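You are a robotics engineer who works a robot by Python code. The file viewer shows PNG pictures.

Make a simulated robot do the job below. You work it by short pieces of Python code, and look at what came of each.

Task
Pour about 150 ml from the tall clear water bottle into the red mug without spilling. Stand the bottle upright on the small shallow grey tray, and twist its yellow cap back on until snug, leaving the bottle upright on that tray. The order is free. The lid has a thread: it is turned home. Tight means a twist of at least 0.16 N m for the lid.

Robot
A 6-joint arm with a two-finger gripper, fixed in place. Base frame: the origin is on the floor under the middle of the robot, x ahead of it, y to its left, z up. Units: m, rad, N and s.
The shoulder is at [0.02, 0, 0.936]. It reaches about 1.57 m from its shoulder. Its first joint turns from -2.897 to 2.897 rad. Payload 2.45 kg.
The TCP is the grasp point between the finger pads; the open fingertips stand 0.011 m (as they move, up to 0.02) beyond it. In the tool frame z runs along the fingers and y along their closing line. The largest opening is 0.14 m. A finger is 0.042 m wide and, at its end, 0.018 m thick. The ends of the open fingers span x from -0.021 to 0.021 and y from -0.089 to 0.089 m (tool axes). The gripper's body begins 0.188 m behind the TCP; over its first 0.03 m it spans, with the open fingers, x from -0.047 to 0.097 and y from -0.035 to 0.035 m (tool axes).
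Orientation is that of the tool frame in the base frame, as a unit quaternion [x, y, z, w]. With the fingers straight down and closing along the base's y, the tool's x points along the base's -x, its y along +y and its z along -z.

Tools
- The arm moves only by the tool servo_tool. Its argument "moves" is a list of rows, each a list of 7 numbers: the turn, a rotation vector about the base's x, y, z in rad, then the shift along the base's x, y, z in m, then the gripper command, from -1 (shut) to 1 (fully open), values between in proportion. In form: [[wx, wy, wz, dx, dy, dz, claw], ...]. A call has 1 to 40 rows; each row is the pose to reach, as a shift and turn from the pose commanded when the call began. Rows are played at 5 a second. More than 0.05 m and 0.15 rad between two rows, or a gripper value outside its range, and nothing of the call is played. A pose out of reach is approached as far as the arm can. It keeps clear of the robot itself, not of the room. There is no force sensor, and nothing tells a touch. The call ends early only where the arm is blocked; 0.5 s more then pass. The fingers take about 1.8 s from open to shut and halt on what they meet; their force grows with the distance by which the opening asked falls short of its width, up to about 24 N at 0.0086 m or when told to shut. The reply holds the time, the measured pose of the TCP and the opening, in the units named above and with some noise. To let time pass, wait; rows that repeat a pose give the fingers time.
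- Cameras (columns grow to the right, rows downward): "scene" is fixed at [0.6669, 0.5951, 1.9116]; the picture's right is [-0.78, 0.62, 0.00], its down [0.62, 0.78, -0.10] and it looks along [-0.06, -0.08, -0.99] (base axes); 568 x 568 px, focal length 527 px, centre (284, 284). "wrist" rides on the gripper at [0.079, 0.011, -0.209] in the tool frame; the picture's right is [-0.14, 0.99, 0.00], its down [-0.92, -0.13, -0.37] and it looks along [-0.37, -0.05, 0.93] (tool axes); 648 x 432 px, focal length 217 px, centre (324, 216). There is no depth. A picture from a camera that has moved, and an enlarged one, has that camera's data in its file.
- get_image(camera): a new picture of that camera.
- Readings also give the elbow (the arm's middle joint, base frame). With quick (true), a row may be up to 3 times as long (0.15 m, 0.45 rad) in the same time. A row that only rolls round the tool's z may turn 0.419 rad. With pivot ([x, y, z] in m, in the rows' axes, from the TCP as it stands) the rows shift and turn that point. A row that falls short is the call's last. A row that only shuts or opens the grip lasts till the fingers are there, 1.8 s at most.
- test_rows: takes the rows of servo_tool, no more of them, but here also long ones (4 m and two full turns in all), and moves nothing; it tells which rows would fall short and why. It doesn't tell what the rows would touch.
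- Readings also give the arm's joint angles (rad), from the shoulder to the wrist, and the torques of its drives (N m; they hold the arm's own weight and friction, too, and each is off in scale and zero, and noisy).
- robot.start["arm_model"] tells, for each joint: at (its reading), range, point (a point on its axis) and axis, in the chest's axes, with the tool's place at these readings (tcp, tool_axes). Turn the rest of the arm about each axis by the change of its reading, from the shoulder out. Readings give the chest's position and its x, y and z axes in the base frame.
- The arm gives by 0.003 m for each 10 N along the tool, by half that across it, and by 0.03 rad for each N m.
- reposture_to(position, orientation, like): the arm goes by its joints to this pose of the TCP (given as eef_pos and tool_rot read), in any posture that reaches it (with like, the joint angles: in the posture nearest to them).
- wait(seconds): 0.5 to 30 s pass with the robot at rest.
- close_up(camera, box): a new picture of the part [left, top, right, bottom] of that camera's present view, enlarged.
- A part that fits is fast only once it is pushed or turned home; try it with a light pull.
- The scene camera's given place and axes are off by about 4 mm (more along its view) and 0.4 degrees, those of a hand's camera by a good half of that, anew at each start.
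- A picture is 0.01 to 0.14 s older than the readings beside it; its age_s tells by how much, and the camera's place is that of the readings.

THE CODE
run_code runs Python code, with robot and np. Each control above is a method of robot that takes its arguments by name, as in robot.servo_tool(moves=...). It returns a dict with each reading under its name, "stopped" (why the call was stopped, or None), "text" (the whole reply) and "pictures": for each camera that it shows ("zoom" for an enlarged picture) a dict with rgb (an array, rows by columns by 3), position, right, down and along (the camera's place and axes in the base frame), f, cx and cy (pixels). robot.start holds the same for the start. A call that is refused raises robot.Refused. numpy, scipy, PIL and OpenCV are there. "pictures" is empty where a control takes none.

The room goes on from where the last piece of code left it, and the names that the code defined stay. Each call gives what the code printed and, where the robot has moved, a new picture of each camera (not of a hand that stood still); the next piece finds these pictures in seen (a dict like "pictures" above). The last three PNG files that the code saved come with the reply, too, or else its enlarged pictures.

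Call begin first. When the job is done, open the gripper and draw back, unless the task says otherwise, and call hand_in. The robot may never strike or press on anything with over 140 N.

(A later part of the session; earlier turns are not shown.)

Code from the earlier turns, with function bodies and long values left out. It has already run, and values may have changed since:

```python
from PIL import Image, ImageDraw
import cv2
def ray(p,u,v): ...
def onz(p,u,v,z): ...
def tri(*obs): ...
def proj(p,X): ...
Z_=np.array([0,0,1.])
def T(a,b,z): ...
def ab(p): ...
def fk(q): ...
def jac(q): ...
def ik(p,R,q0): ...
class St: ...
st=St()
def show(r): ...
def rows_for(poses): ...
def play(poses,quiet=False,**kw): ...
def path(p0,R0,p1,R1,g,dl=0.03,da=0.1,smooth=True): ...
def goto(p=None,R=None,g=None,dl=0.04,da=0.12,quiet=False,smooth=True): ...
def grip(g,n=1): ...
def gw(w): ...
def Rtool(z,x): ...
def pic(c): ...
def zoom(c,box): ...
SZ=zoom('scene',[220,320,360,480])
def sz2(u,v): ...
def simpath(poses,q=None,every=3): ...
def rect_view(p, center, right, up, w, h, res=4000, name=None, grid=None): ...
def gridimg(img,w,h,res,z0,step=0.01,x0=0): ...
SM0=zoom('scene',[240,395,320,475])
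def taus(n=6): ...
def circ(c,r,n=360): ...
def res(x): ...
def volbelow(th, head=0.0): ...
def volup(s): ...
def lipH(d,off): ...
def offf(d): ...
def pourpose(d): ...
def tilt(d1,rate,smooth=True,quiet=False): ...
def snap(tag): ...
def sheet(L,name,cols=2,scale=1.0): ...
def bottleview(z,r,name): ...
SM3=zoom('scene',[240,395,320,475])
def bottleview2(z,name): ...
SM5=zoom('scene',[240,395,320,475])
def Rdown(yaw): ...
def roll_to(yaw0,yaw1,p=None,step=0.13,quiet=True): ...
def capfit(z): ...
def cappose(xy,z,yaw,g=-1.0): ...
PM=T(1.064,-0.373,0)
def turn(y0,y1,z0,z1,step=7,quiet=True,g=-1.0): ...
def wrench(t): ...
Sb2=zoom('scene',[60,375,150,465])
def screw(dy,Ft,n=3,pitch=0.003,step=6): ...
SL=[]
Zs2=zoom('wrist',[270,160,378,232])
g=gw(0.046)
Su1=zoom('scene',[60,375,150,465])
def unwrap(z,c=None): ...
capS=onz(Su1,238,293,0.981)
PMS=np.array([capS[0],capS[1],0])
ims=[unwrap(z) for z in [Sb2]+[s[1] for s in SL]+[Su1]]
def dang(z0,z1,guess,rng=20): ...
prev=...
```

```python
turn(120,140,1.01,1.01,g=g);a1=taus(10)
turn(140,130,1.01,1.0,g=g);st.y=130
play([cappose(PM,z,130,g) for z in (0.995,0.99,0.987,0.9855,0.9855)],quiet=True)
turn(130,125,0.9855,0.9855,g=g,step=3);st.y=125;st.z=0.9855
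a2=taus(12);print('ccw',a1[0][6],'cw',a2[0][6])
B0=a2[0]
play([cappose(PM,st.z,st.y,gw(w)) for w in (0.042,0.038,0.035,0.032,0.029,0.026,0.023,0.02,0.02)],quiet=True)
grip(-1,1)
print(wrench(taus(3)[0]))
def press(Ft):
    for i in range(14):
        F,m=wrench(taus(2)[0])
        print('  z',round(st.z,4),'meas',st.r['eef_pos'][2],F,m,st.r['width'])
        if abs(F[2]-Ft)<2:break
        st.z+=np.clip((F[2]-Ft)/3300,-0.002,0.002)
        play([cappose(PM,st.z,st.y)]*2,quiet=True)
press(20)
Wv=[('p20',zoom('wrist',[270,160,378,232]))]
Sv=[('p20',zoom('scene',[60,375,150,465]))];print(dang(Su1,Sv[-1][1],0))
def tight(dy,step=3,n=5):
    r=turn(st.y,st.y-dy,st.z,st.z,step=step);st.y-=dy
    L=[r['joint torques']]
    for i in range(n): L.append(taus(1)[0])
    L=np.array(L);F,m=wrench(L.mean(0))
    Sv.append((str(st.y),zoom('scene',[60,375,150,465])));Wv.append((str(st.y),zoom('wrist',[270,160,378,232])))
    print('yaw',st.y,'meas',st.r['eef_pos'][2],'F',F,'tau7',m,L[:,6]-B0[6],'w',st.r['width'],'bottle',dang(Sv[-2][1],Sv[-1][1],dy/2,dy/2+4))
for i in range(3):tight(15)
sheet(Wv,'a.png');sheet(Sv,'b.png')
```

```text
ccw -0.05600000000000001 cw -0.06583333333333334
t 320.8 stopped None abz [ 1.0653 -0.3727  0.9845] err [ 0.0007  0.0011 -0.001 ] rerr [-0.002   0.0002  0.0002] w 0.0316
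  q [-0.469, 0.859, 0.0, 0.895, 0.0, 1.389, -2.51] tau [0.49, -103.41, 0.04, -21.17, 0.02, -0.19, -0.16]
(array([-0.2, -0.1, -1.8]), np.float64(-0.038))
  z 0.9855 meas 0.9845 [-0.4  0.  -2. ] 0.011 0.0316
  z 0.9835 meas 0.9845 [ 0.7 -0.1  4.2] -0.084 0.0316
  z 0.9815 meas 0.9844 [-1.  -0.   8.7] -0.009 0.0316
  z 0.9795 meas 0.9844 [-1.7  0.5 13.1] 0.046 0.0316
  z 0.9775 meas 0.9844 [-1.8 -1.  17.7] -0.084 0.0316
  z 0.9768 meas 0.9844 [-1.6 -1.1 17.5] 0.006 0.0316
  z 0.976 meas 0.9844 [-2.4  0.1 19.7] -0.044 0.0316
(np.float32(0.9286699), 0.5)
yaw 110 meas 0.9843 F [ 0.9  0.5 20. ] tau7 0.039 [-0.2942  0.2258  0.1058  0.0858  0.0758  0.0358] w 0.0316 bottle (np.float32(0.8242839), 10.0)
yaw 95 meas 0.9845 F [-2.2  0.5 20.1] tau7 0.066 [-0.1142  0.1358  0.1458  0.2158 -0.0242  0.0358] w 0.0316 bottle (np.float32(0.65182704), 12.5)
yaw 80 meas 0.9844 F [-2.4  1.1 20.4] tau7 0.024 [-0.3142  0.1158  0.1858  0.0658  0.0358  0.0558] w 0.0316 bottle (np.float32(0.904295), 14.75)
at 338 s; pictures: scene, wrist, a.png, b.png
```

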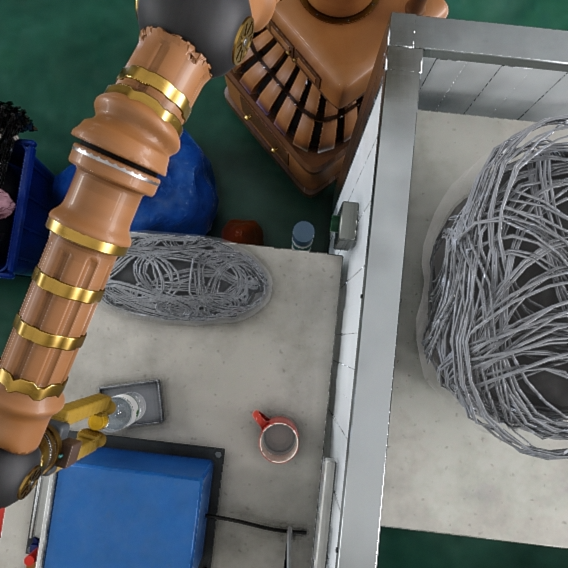

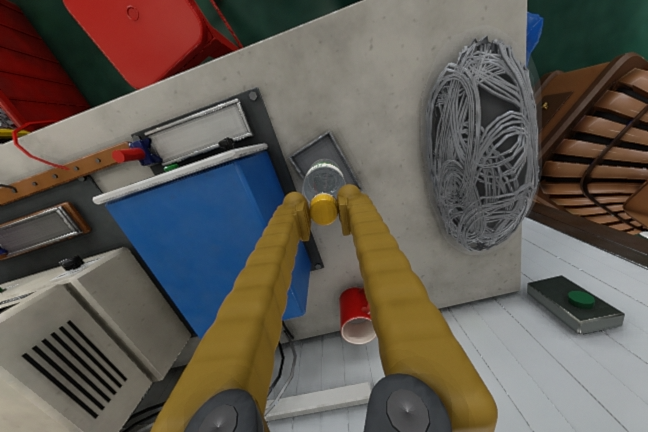

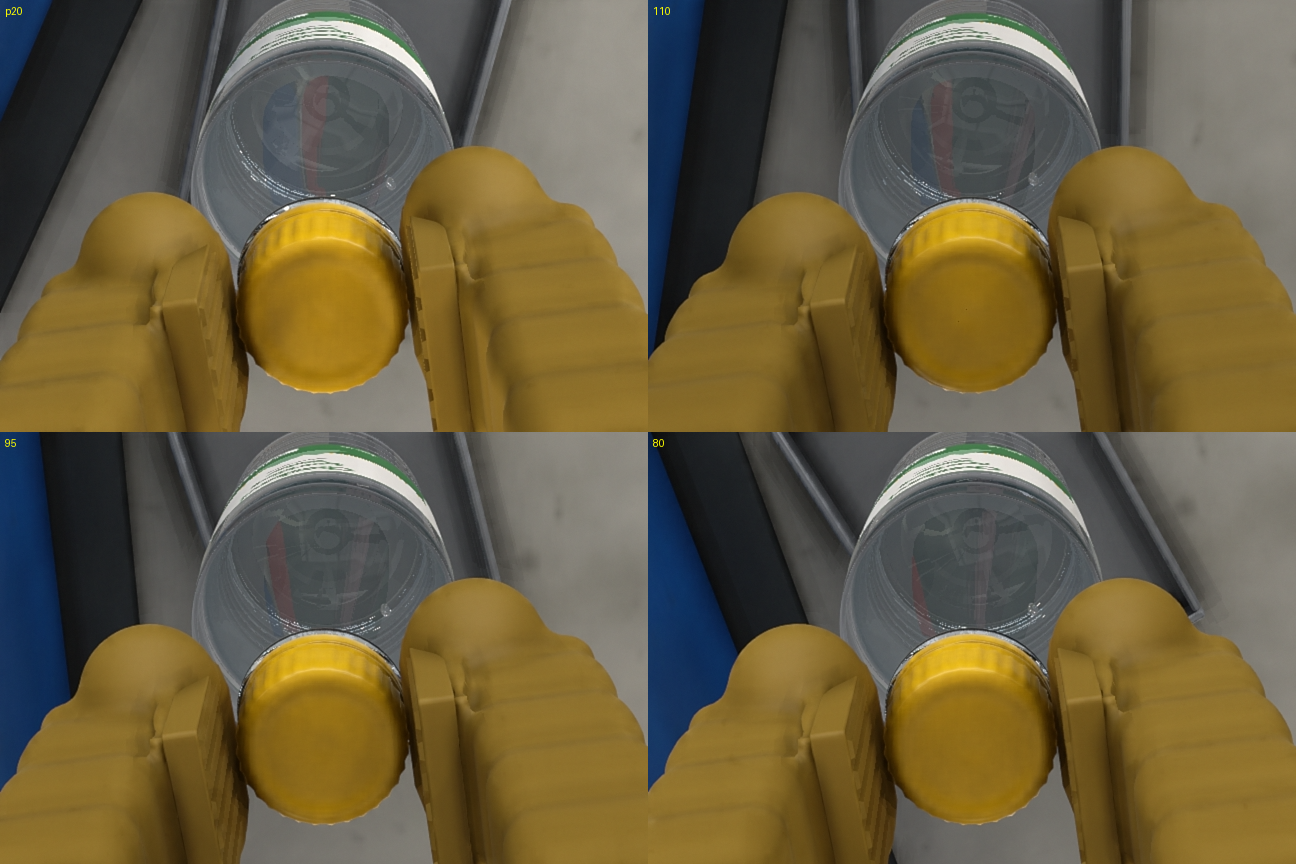

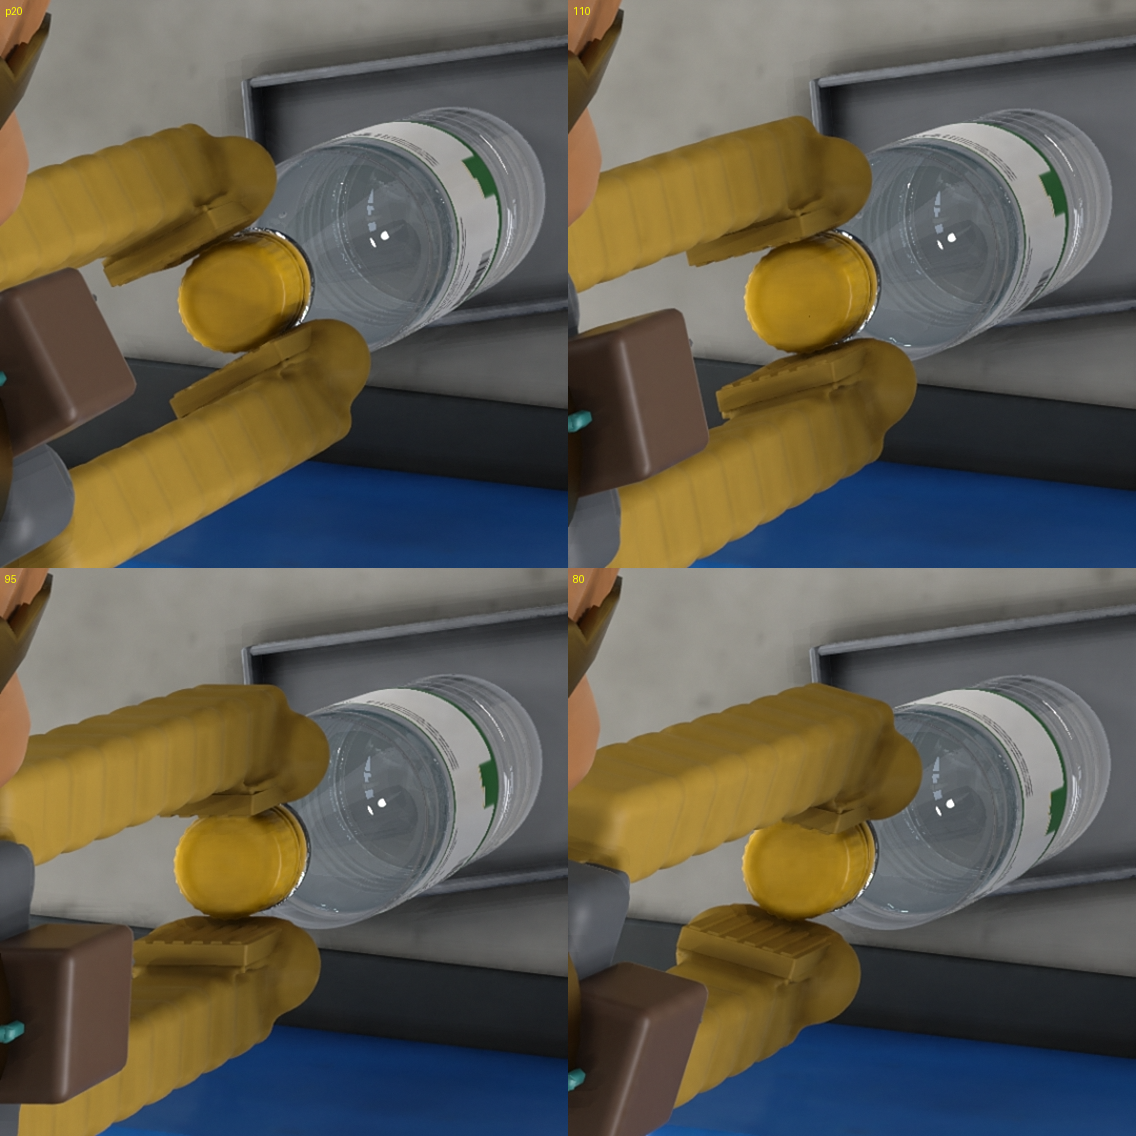

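```python
press(35)
Wv=[('p35',zoom('wrist',[270,160,378,232]))]
Sv=[('p35',zoom('scene',[60,375,150,465]))]
for i in range(3):tight(8,step=1)
sheet(Wv,'a.png');sheet(Sv,'b.png')
```

```text
z 0.976 meas 0.9844 [-2.4  0.9 20.1] -0.049 0.0316
  z 0.974 meas 0.9844 [-1.   1.2 24.8] -0.079 0.0316
  z 0.972 meas 0.9846 [-2.4 -1.1 29.3] -0.059 0.0316
  z 0.9703 meas 0.9846 [-0.3 -1.9 31.4] -0.009 0.0316
  z 0.9692 meas 0.9795 [-0.8 -1.3 24.5] 0.016 0.0316
  z 0.9672 meas 0.9743 [-2.   0.4 15.6] -0.009 0.0286
  z 0.9652 meas 0.9718 [-2.1  0.7 19.1] 0.031 0.0286
  z 0.9632 meas 0.9716 [-0.4  0.9 22.2] -0.089 0.0286
  z 0.9612 meas 0.9714 [ 0.2  1.  26.8] 0.056 0.0286
  z 0.9592 meas 0.9712 [-2.5  1.2 31.1] -0.114 0.0286
  z 0.958 meas 0.9711 [-1.4  1.  33.9] 0.041 0.0286
yaw 72 meas 0.9711 F [-0.8  1.1 30.8] tau7 0.169 [0.0058 0.2458 0.2258 0.2058 0.1758 0.1558] w 0.0286 bottle (np.float32(0.9632606), 2.0)
yaw 64 meas 0.9702 F [-0.7 -1.7 28.6] tau7 0.098 [0.0958 0.2358 0.0858 0.0558 0.0758 0.0358] w 0.0286 bottle (np.float32(0.9066356), 3.5)
yaw 56 meas 0.97 F [ 0.3  0.6 26.3] tau7 0.034 [-0.3542  0.1158  0.1158  0.1258  0.1158  0.0858] w 0.0283 bottle (np.float32(0.8931067), 7.0)
at 360 s; pictures: scene, wrist, a.png, b.png
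```

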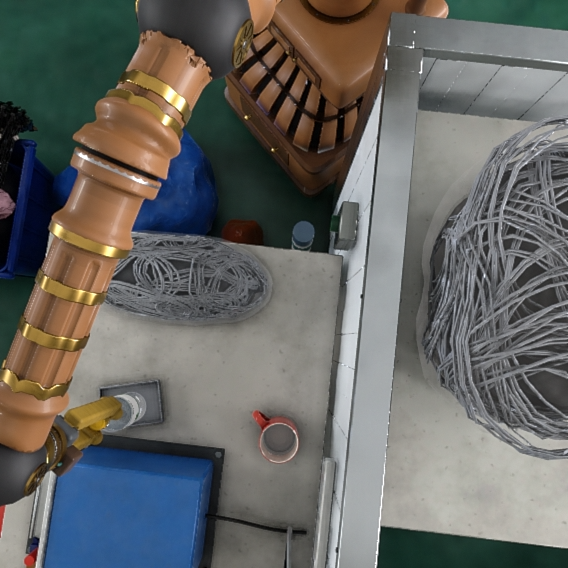

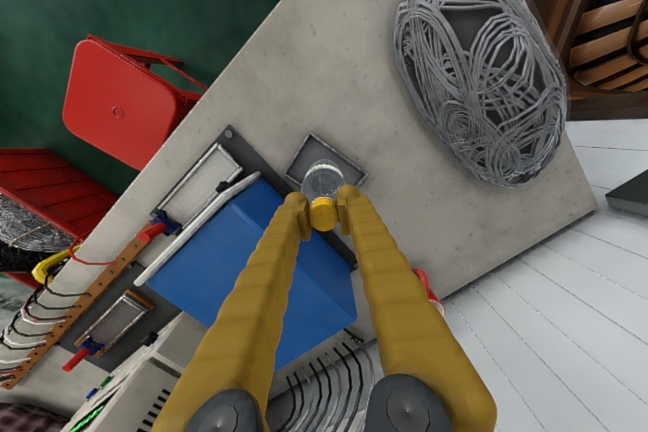

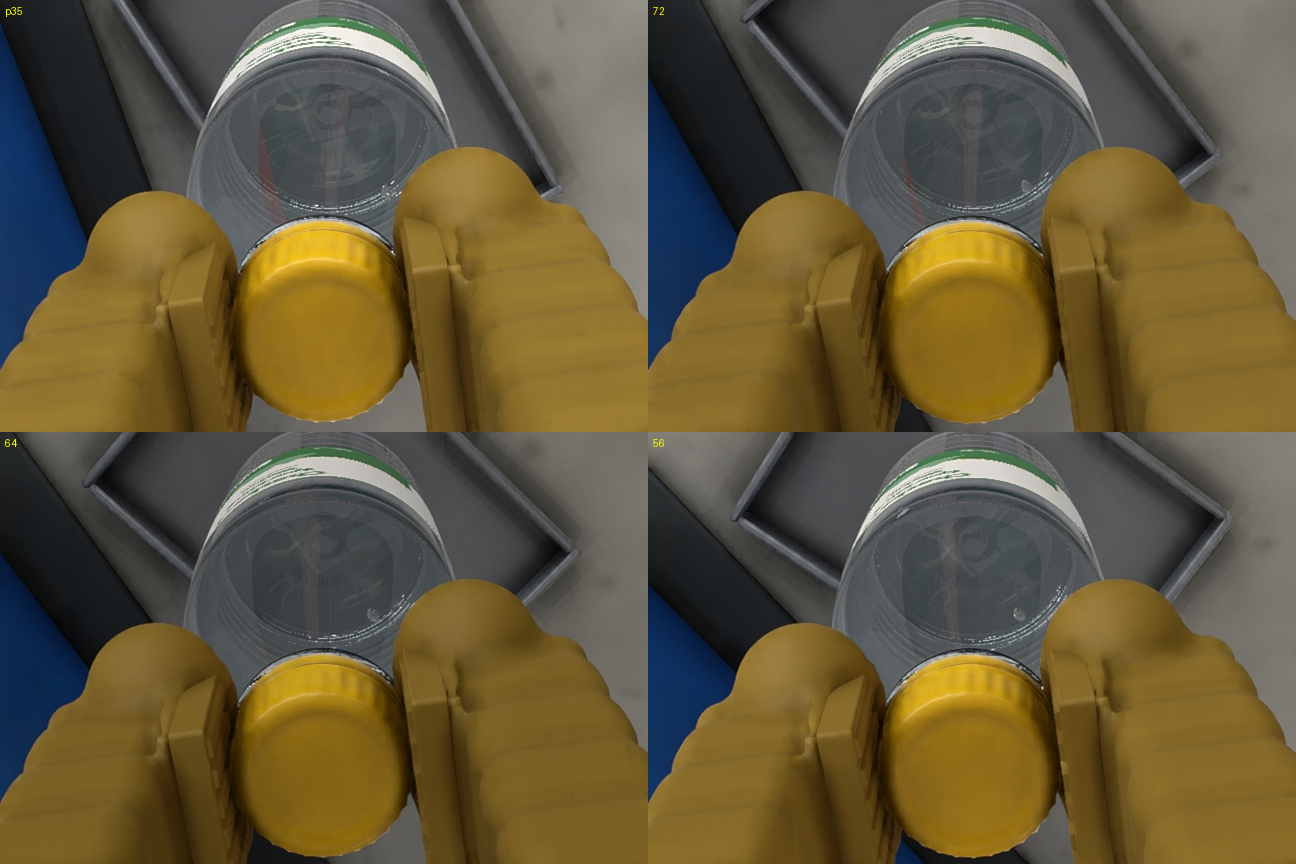

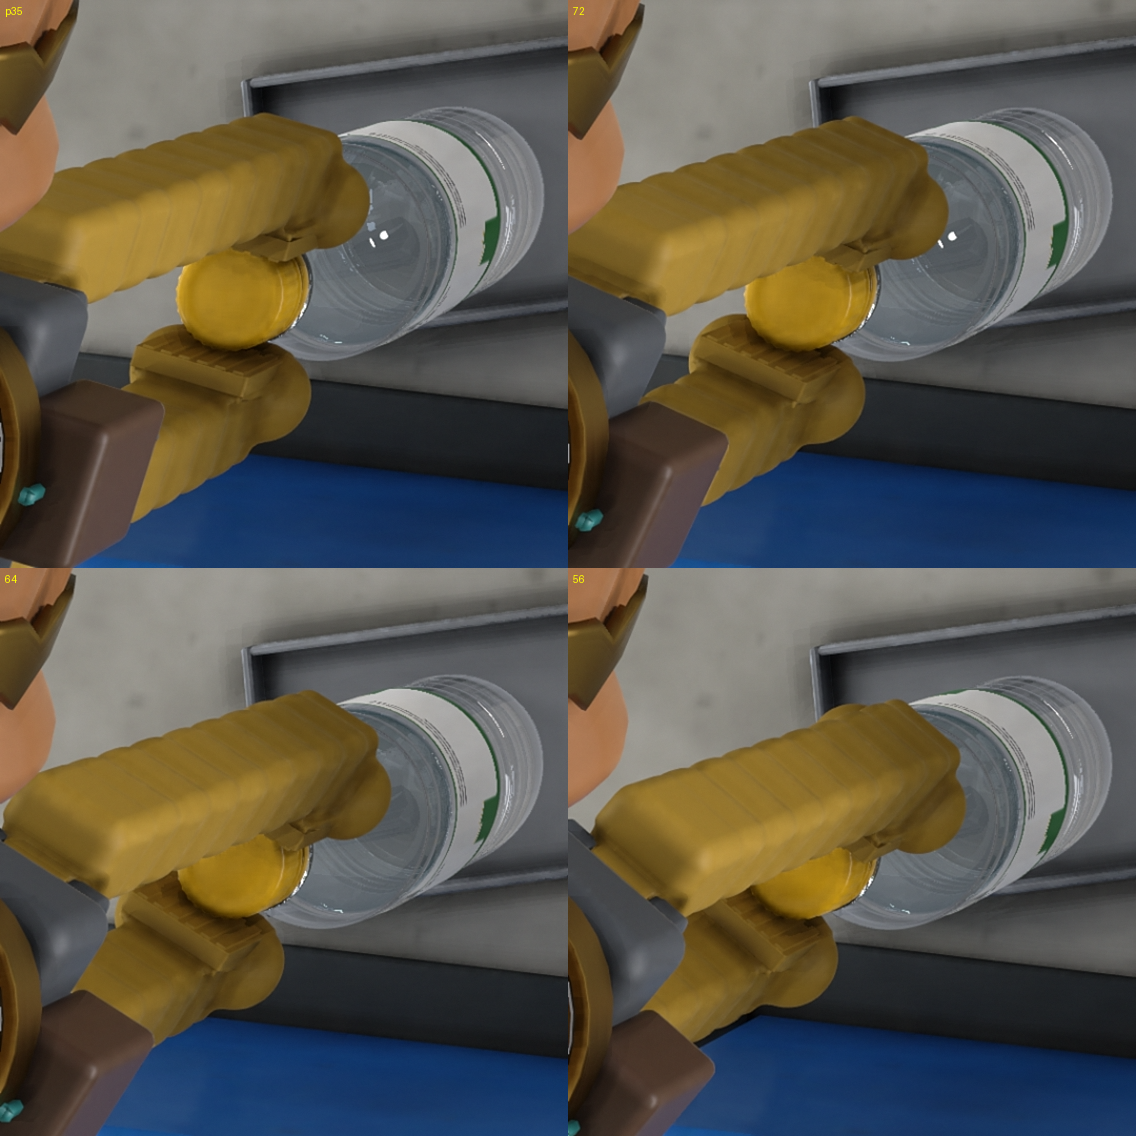

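```python
out=[]
for t,z in Wv:
    im=z['rgb']
    a=im[205:300,225:425];b=im[360:432,225:425]
    c=np.vstack([a,b]).astype(float)
    c=np.clip((c-c.mean())*1.8+128,0,255).astype(np.uint8)
    out.append(cv2.resize(c,None,fx=3,fy=3,interpolation=cv2.INTER_CUBIC))
im=Image.fromarray(np.vstack([np.hstack(out[:2]),np.hstack(out[2:])]));im.save('a.png')
```

```text
at 360 s; pictures: a.png
```

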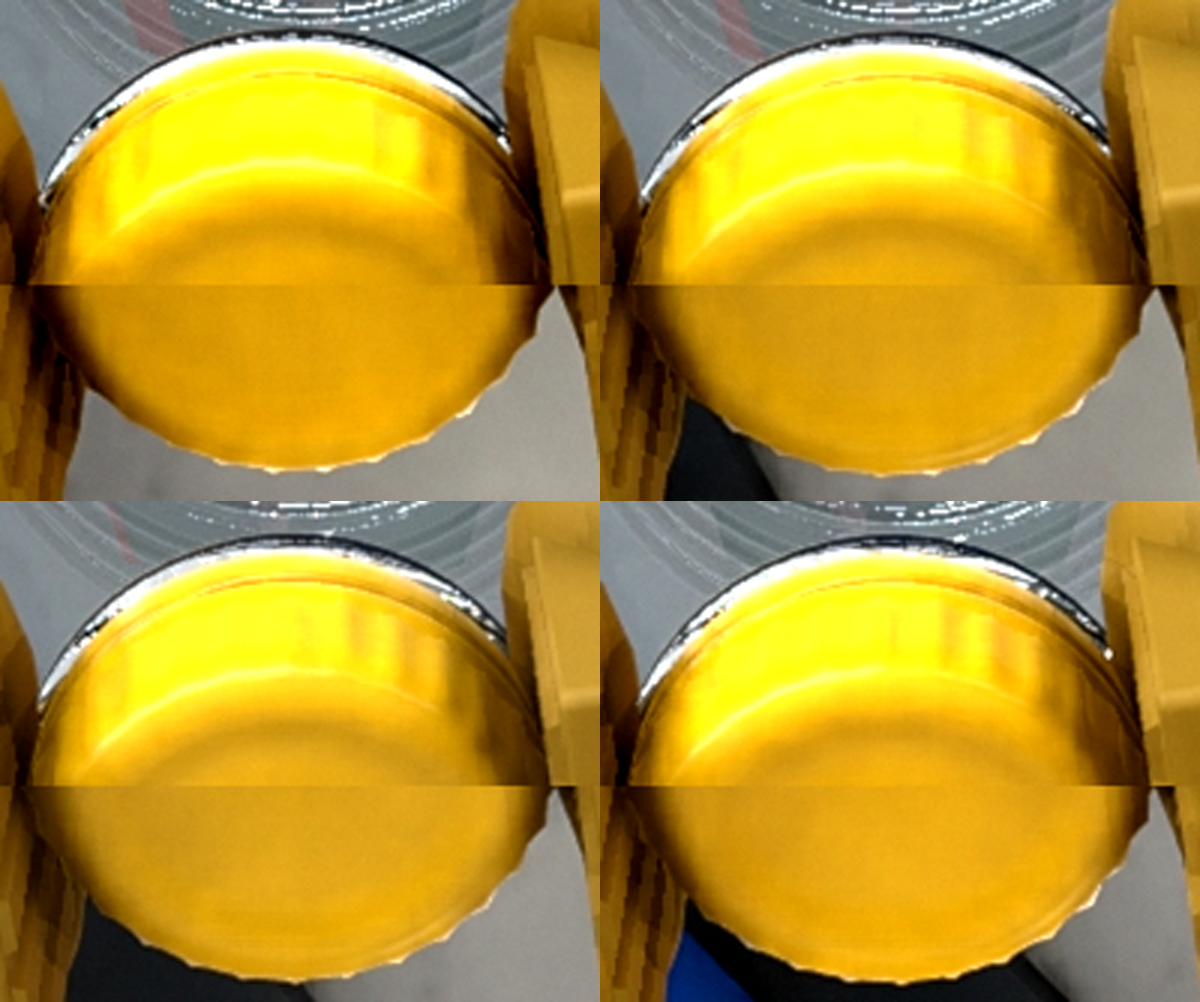

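```python
play([cappose(PM,z,st.y) for z in (0.961,0.964,0.967,0.969,0.9695,0.9695)],quiet=True)
print(wrench(taus(3)[0]))
g=gw(0.05)
play([cappose(PM,0.9695,st.y,gw(w)) for w in (0.018,0.022,0.026,0.03,0.034,0.04,0.045,0.05,0.05,0.05,0.05)])
play([cappose(PM,z,st.y,g) for z in (0.973,0.98,0.988,0.996,1.0)],quiet=True)
turn(st.y,149,1.0,1.0,step=8,g=g);st.y=149
for k in range(3):
    r=turn(st.y,st.y-8,1.0,1.0,step=1,g=g);st.y-=8
    print('free',np.array([r['joint torques'][6]]+[taus(1)[0][6] for i in range(5)])-B0[6])
st.z=0.986
play([cappose(PM,z,st.y,g) for z in (0.995,0.99,0.987,0.986,0.986)],quiet=True)
play([cappose(PM,st.z,st.y,gw(w)) for w in (0.045,0.04,0.036,0.033,0.03,0.027,0.024,0.021,0.02)],quiet=True)
grip(-1,1)
def press(Ft,zmin_meas):
    for i in range(14):
        F,m=wrench(taus(2)[0])
        print('  z',round(st.z,4),'meas',st.r['eef_pos'][2],F,m,st.r['width'])
        if F[2]>Ft-1 or st.r['eef_pos'][2]<zmin_meas:break
        st.z+=np.clip((F[2]-Ft)/2800,-0.002,0.002)
        play([cappose(PM,st.z,st.y)]*2,quiet=True)
press(26,0.982)
Wv=[('p26',zoom('wrist',[270,160,378,232]))]
Sv=[('p26',zoom('scene',[60,375,150,465]))]
for i in range(3):
    tight(8,step=1)
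    if st.r['eef_pos'][2]<0.981:break
sheet(Wv,'a.png');sheet(Sv,'b.png')
```

```text
(array([0.6, 0.2, 3.6]), np.float64(-0.031))
t 365.8 stopped None abz [ 1.0652 -0.3725  0.9686] err [ 0.0004  0.0012 -0.0009] rerr [ 0.      0.     -0.0001] w 0.0499
  q [-0.469, 0.859, 0.0, 0.923, -0.002, 1.36, -1.306] tau [0.85, -101.58, -0.05, -19.67, 0.01, -0.15, -0.03]
free [ 0.0458 -0.0142 -0.0242  0.0758 -0.0242 -0.0142]
free [-0.0442  0.0058 -0.0542 -0.0542 -0.0142 -0.0842]
free [-0.1642 -0.0242 -0.0542 -0.0442  0.0458 -0.0242]
t 385.3 stopped None abz [ 1.0653 -0.3723  0.9854] err [ 0.0004  0.0014 -0.0006] rerr [-0.0022 -0.0018  0.0042] w 0.0311
  q [-0.469, 0.857, 0.0, 0.895, -0.002, 1.389, -2.513] tau [-0.25, -106.95, -0.41, -22.4, 0.1, -0.17, -0.1]
  z 0.986 meas 0.9855 [ 0.1  0.  -4.4] 0.011 0.0311
  z 0.984 meas 0.9851 [-0.1 -0.5  0. ] 0.066 0.0311
  z 0.982 meas 0.9845 [ 0.  -0.5  6. ] 0.066 0.0311
  z 0.98 meas 0.9845 [-1.  -0.9 10.4] 0.066 0.0311
  z 0.978 meas 0.9844 [-1.3 -1.3 14.9] 0.046 0.0311
  z 0.976 meas 0.9852 [-1.8 -0.4 19.4] 0.161 0.0311
  z 0.974 meas 0.9852 [-0.5 -1.2 24.4] 0.016 0.0311
  z 0.9734 meas 0.9852 [-0.5 -1.2 24.6] 0.061 0.0311
  z 0.9729 meas 0.9857 [-0.1 -1.1 24.6] 0.121 0.0311
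  z 0.9724 meas 0.9856 [-2.4  0.8 26.4] 0.046 0.0311
yaw 117 meas 0.9855 F [-0.  -1.3 26.4] tau7 0.126 [-0.0342  0.2158  0.1158  0.1058  0.1458  0.2058] w 0.0311 bottle (np.float32(0.8574276), -1.0)
yaw 109 meas 0.9853 F [-0.7  1.1 26.6] tau7 0.129 [0.1058 0.2658 0.1558 0.1058 0.0658 0.0758] w 0.0311 bottle (np.float32(0.9606828), 3.5)
yaw 101 meas 0.9839 F [ 0.   0.8 26.8] tau7 0.168 [0.1558 0.2658 0.1958 0.1658 0.1658 0.0558] w 0.0311 bottle (np.float32(0.8222672), 9.25)
at 406 s; pictures: scene, wrist, a.png, b.png
```

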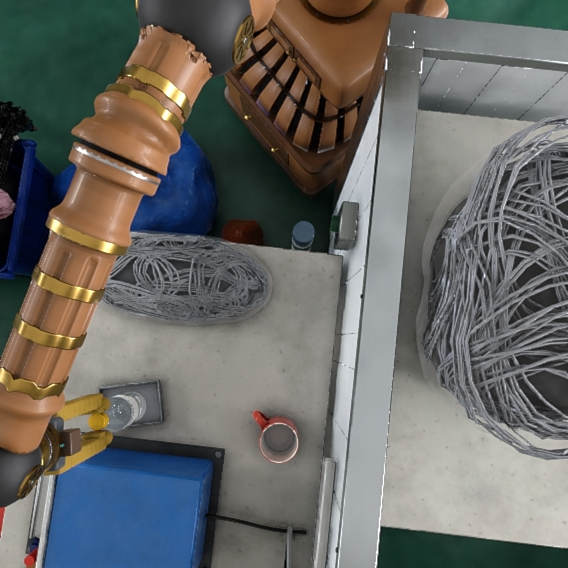

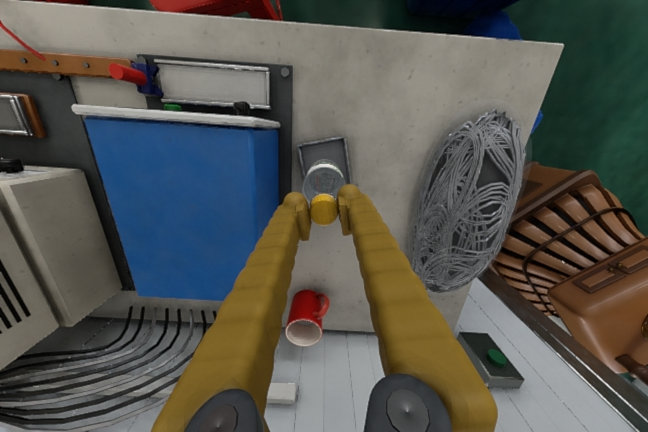

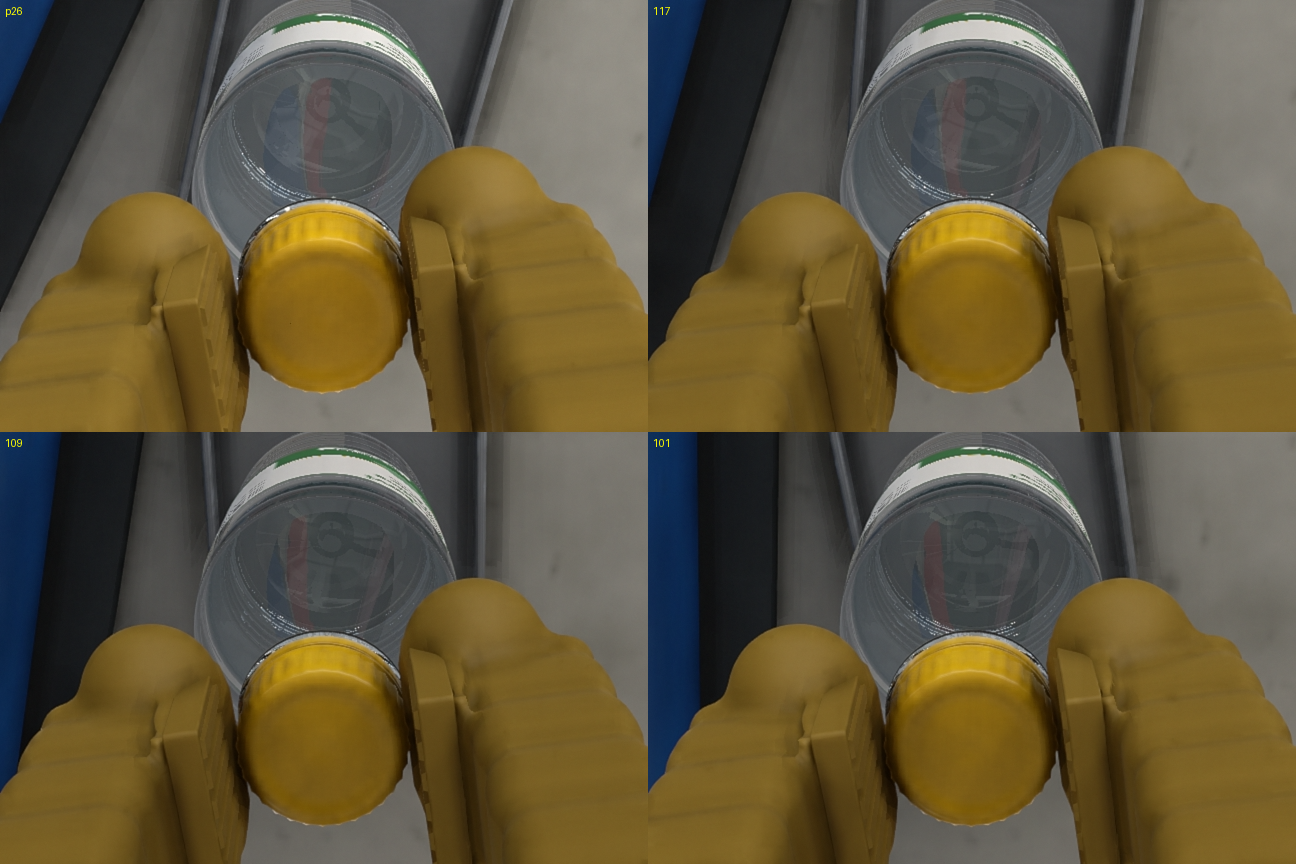

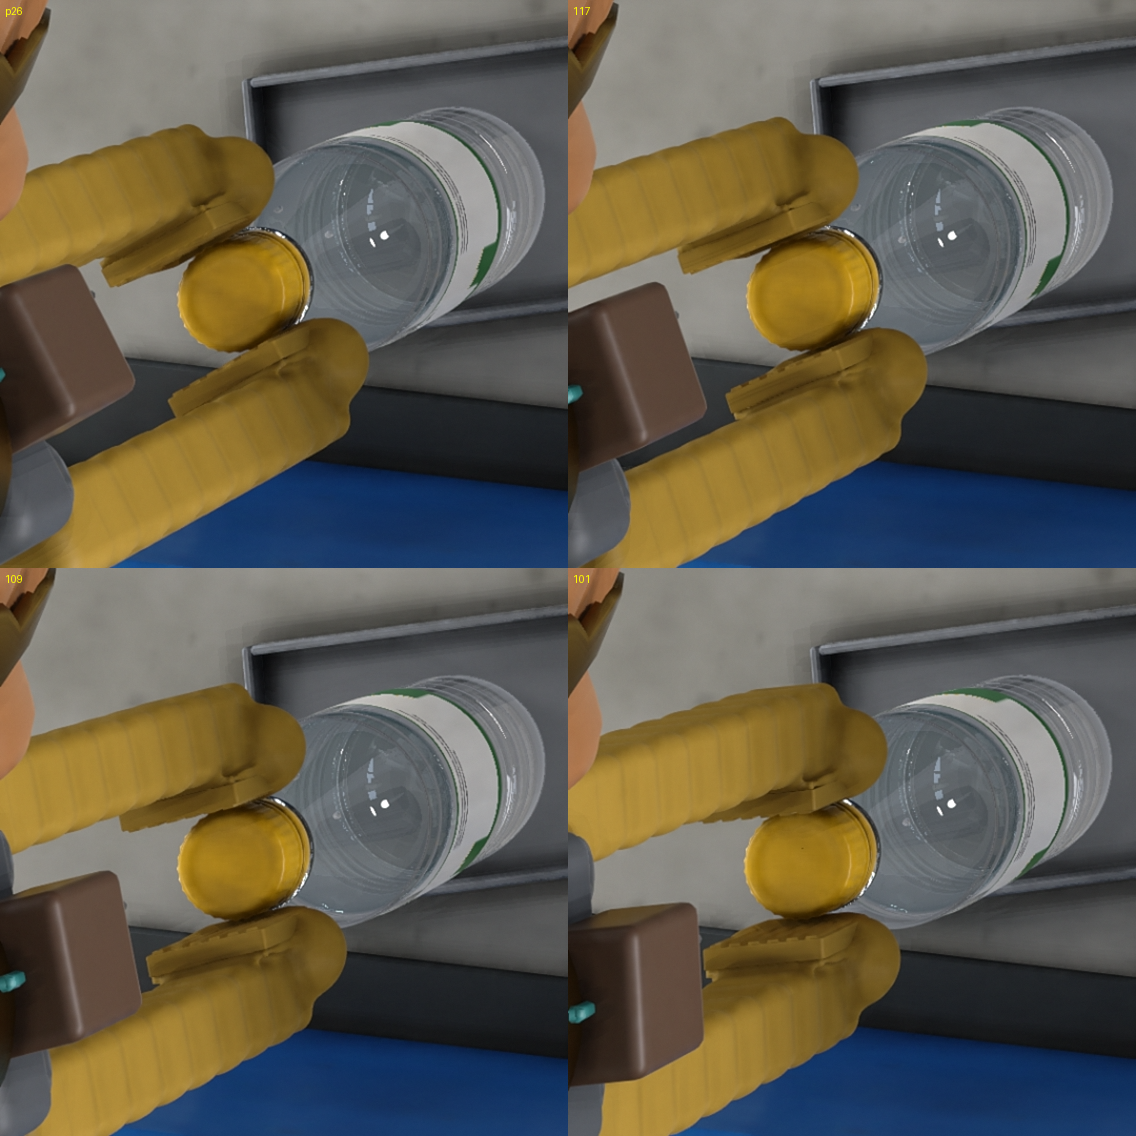

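```python
play([cappose(PM,z,st.y) for z in (0.975,0.978,0.981,0.983,0.984,0.984)],quiet=True)
print(wrench(taus(2)[0]))
g=gw(0.06)
play([cappose(PM,0.984,st.y,gw(w)) for w in (0.02,0.024,0.028,0.032,0.036,0.042,0.05,0.06,0.06,0.06,0.06)])
goto(PM+Z_*1.08,dl=0.02)
goto(T(1.0,-0.17,1.10),Rdown(90),g=1.0)
grip(1.0,3)
Zx=zoom('wrist',[200,150,420,310])
goto(T(0.85,-0.30,1.12),Rdown(30))
Zy=zoom('wrist',[230,230,470,390])
```

```text
(array([ 2.2, -0.4,  1.7]), np.float64(-0.039))
t 411.4 stopped None abz [ 1.0659 -0.3729  0.9844] err [0.0012 0.0014 0.0004] rerr [ 0.0006  0.0019 -0.001 ] w 0.0605
  q [-0.468, 0.857, 0.0, 0.897, 0.002, 1.388, -2.091] tau [0.33, -100.97, -0.15, -20.7, -0.18, -0.06, -0.01]
t 413.5 stopped None abz [ 1.0626 -0.3718  1.0798] err [-0.0019 -0.0002 -0.0002] rerr [ 0.0006  0.0019 -0.001 ] w 0.0605
  q [-0.468, 0.852, 0.0, 0.737, 0.002, 1.553, -2.089] tau [0.2, -100.39, -0.37, -20.54, 0.0, -0.09, -0.13]
t 415.7 stopped None abz [ 0.9998 -0.1695  1.1009] err [-0.0005  0.0002  0.0009] rerr [-0.003  -0.0074 -0.0001] w 0.1399
  q [-0.644, 0.623, 0.0, 1.136, -0.007, 1.379, -1.723] tau [0.18, -85.3, -0.29, -20.29, 0.08, -0.05, -0.04]
t 416.3 stopped None abz [ 0.9998 -0.1697  1.1008] err [-0.0004  0.      0.0008] rerr [-0.0023 -0.0056 -0.0001] w 0.1399
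  q [-0.642, 0.623, 0.0, 1.134, -0.005, 1.381, -1.724] tau [0.97, -85.8, -0.35, -20.53, 0.06, -0.03, -0.06]
t 419.5 stopped None abz [ 0.8509 -0.2998  1.1217] err [0.0005 0.0008 0.0017] rerr [-0.0016 -0.0012  0.0014] w 0.1399
  q [-0.469, 0.442, 0.0, 1.41, -0.002, 1.29, -0.853] tau [-0.23, -69.79, -0.44, -20.18, -0.03, -0.16, -0.11]
at 419 s; pictures: scene, wrist, 652_zoom.png, 654_zoom.png
```

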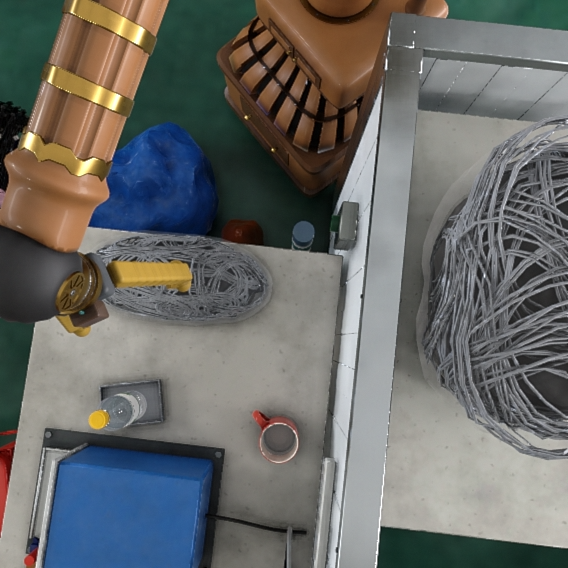

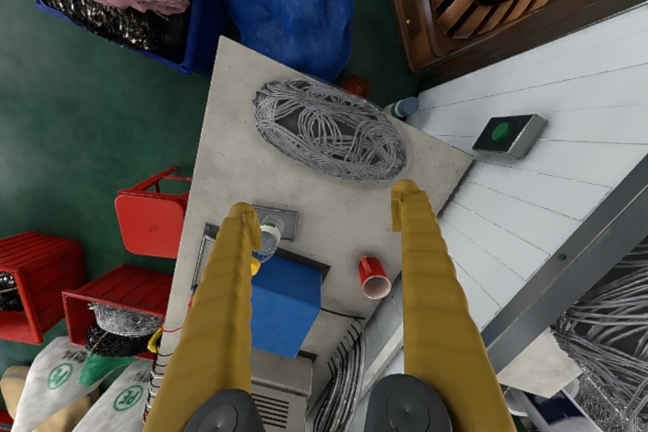

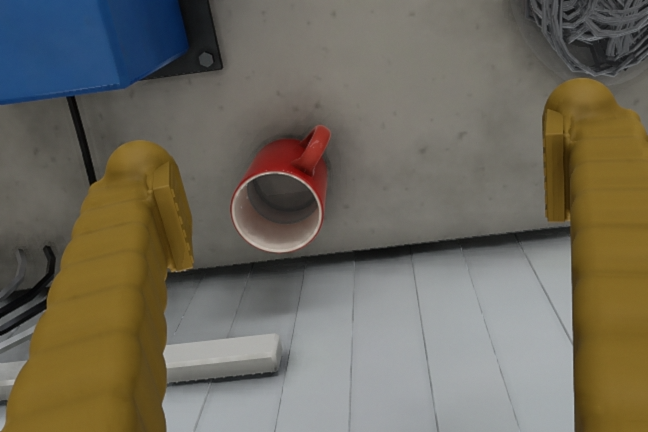

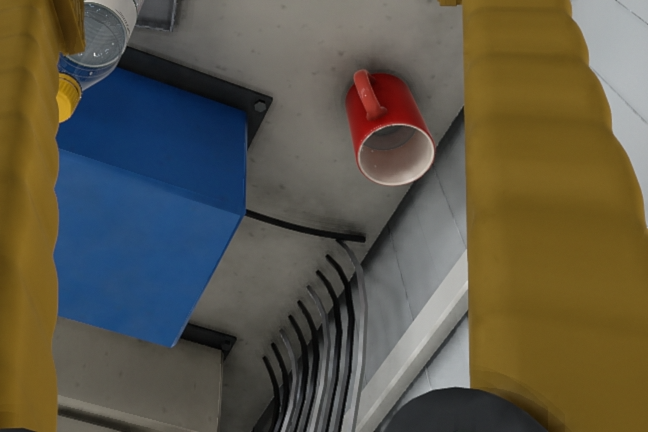

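```python
def level(z,pts):
    def res(x):
        c=np.array([MS[0],MS[1],x[0]]);uv=proj(z,circ(c,x[1],3000))
        return [np.min(np.linalg.norm(uv-q,axis=1)) for q in pts]
    best=min(((np.sum(np.square(res((zz,r)))),zz,r) for zz in np.arange(.76,.83,.0005) for r in np.arange(.031,.038,.0003)))
    return np.round(best,4)
MS=onz(SM0,278,338.5,0.856)
print('empty floor',level(SM0,[(282,398),(168,285),(394,290)]))
print('first',level(SM3,[(282,408),(165,290),(396,295)]))
print('final',level(SM5,[(281,428),(161,310),(398,310)]))
F1=zoom('scene',[220,320,360,480]);F2=zoom('scene',[70,320,210,460])
im=Image.new('RGB',(1136,568));im.paste(Image.fromarray(SZ['rgb']),(0,0));im.paste(Image.fromarray(F1['rgb']),(568,0));im.save('a.png')
Image.fromarray(F2['rgb']).save('b.png')
```

```text
empty floor [0.581  0.7705 0.0337]
first [0.2556 0.783  0.034 ]
final [0.1546 0.8095 0.034 ]
at 419 s; pictures: a.png, b.png
```

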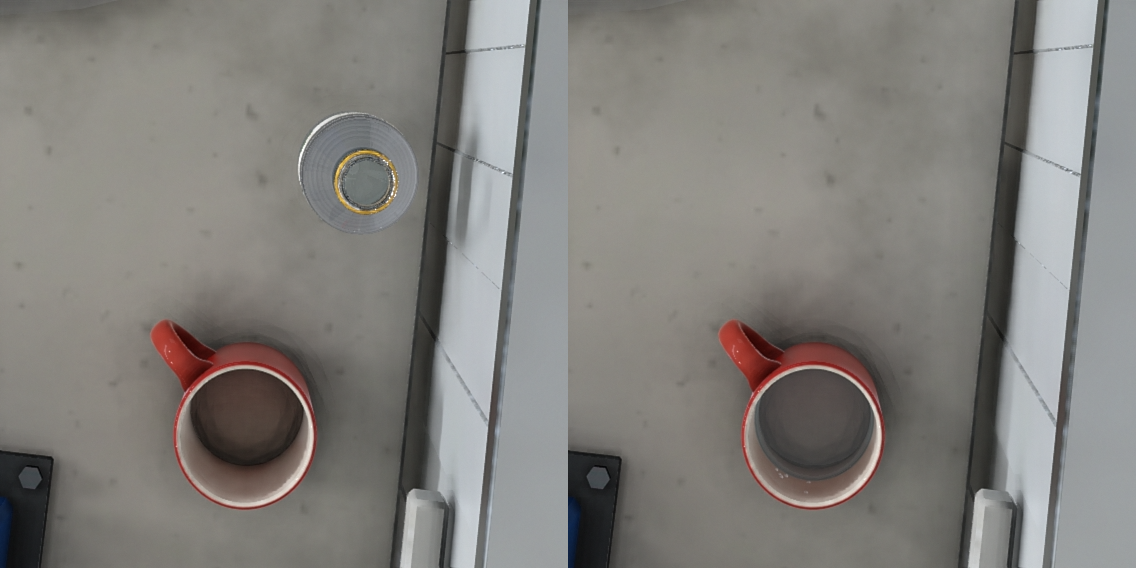

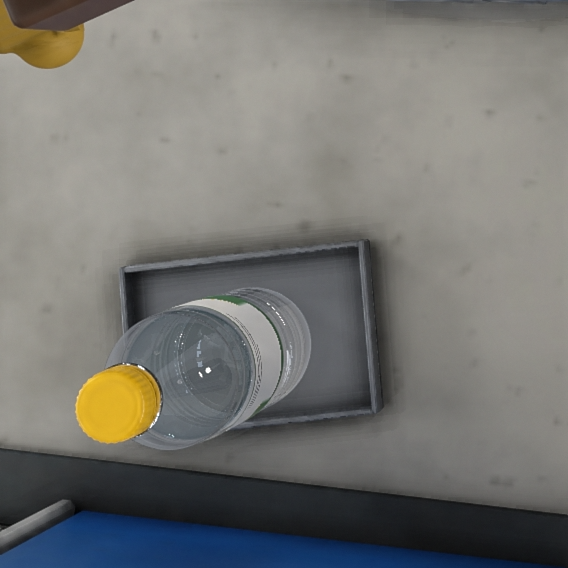

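Request:
hand_in()

```text
Handed in.
```

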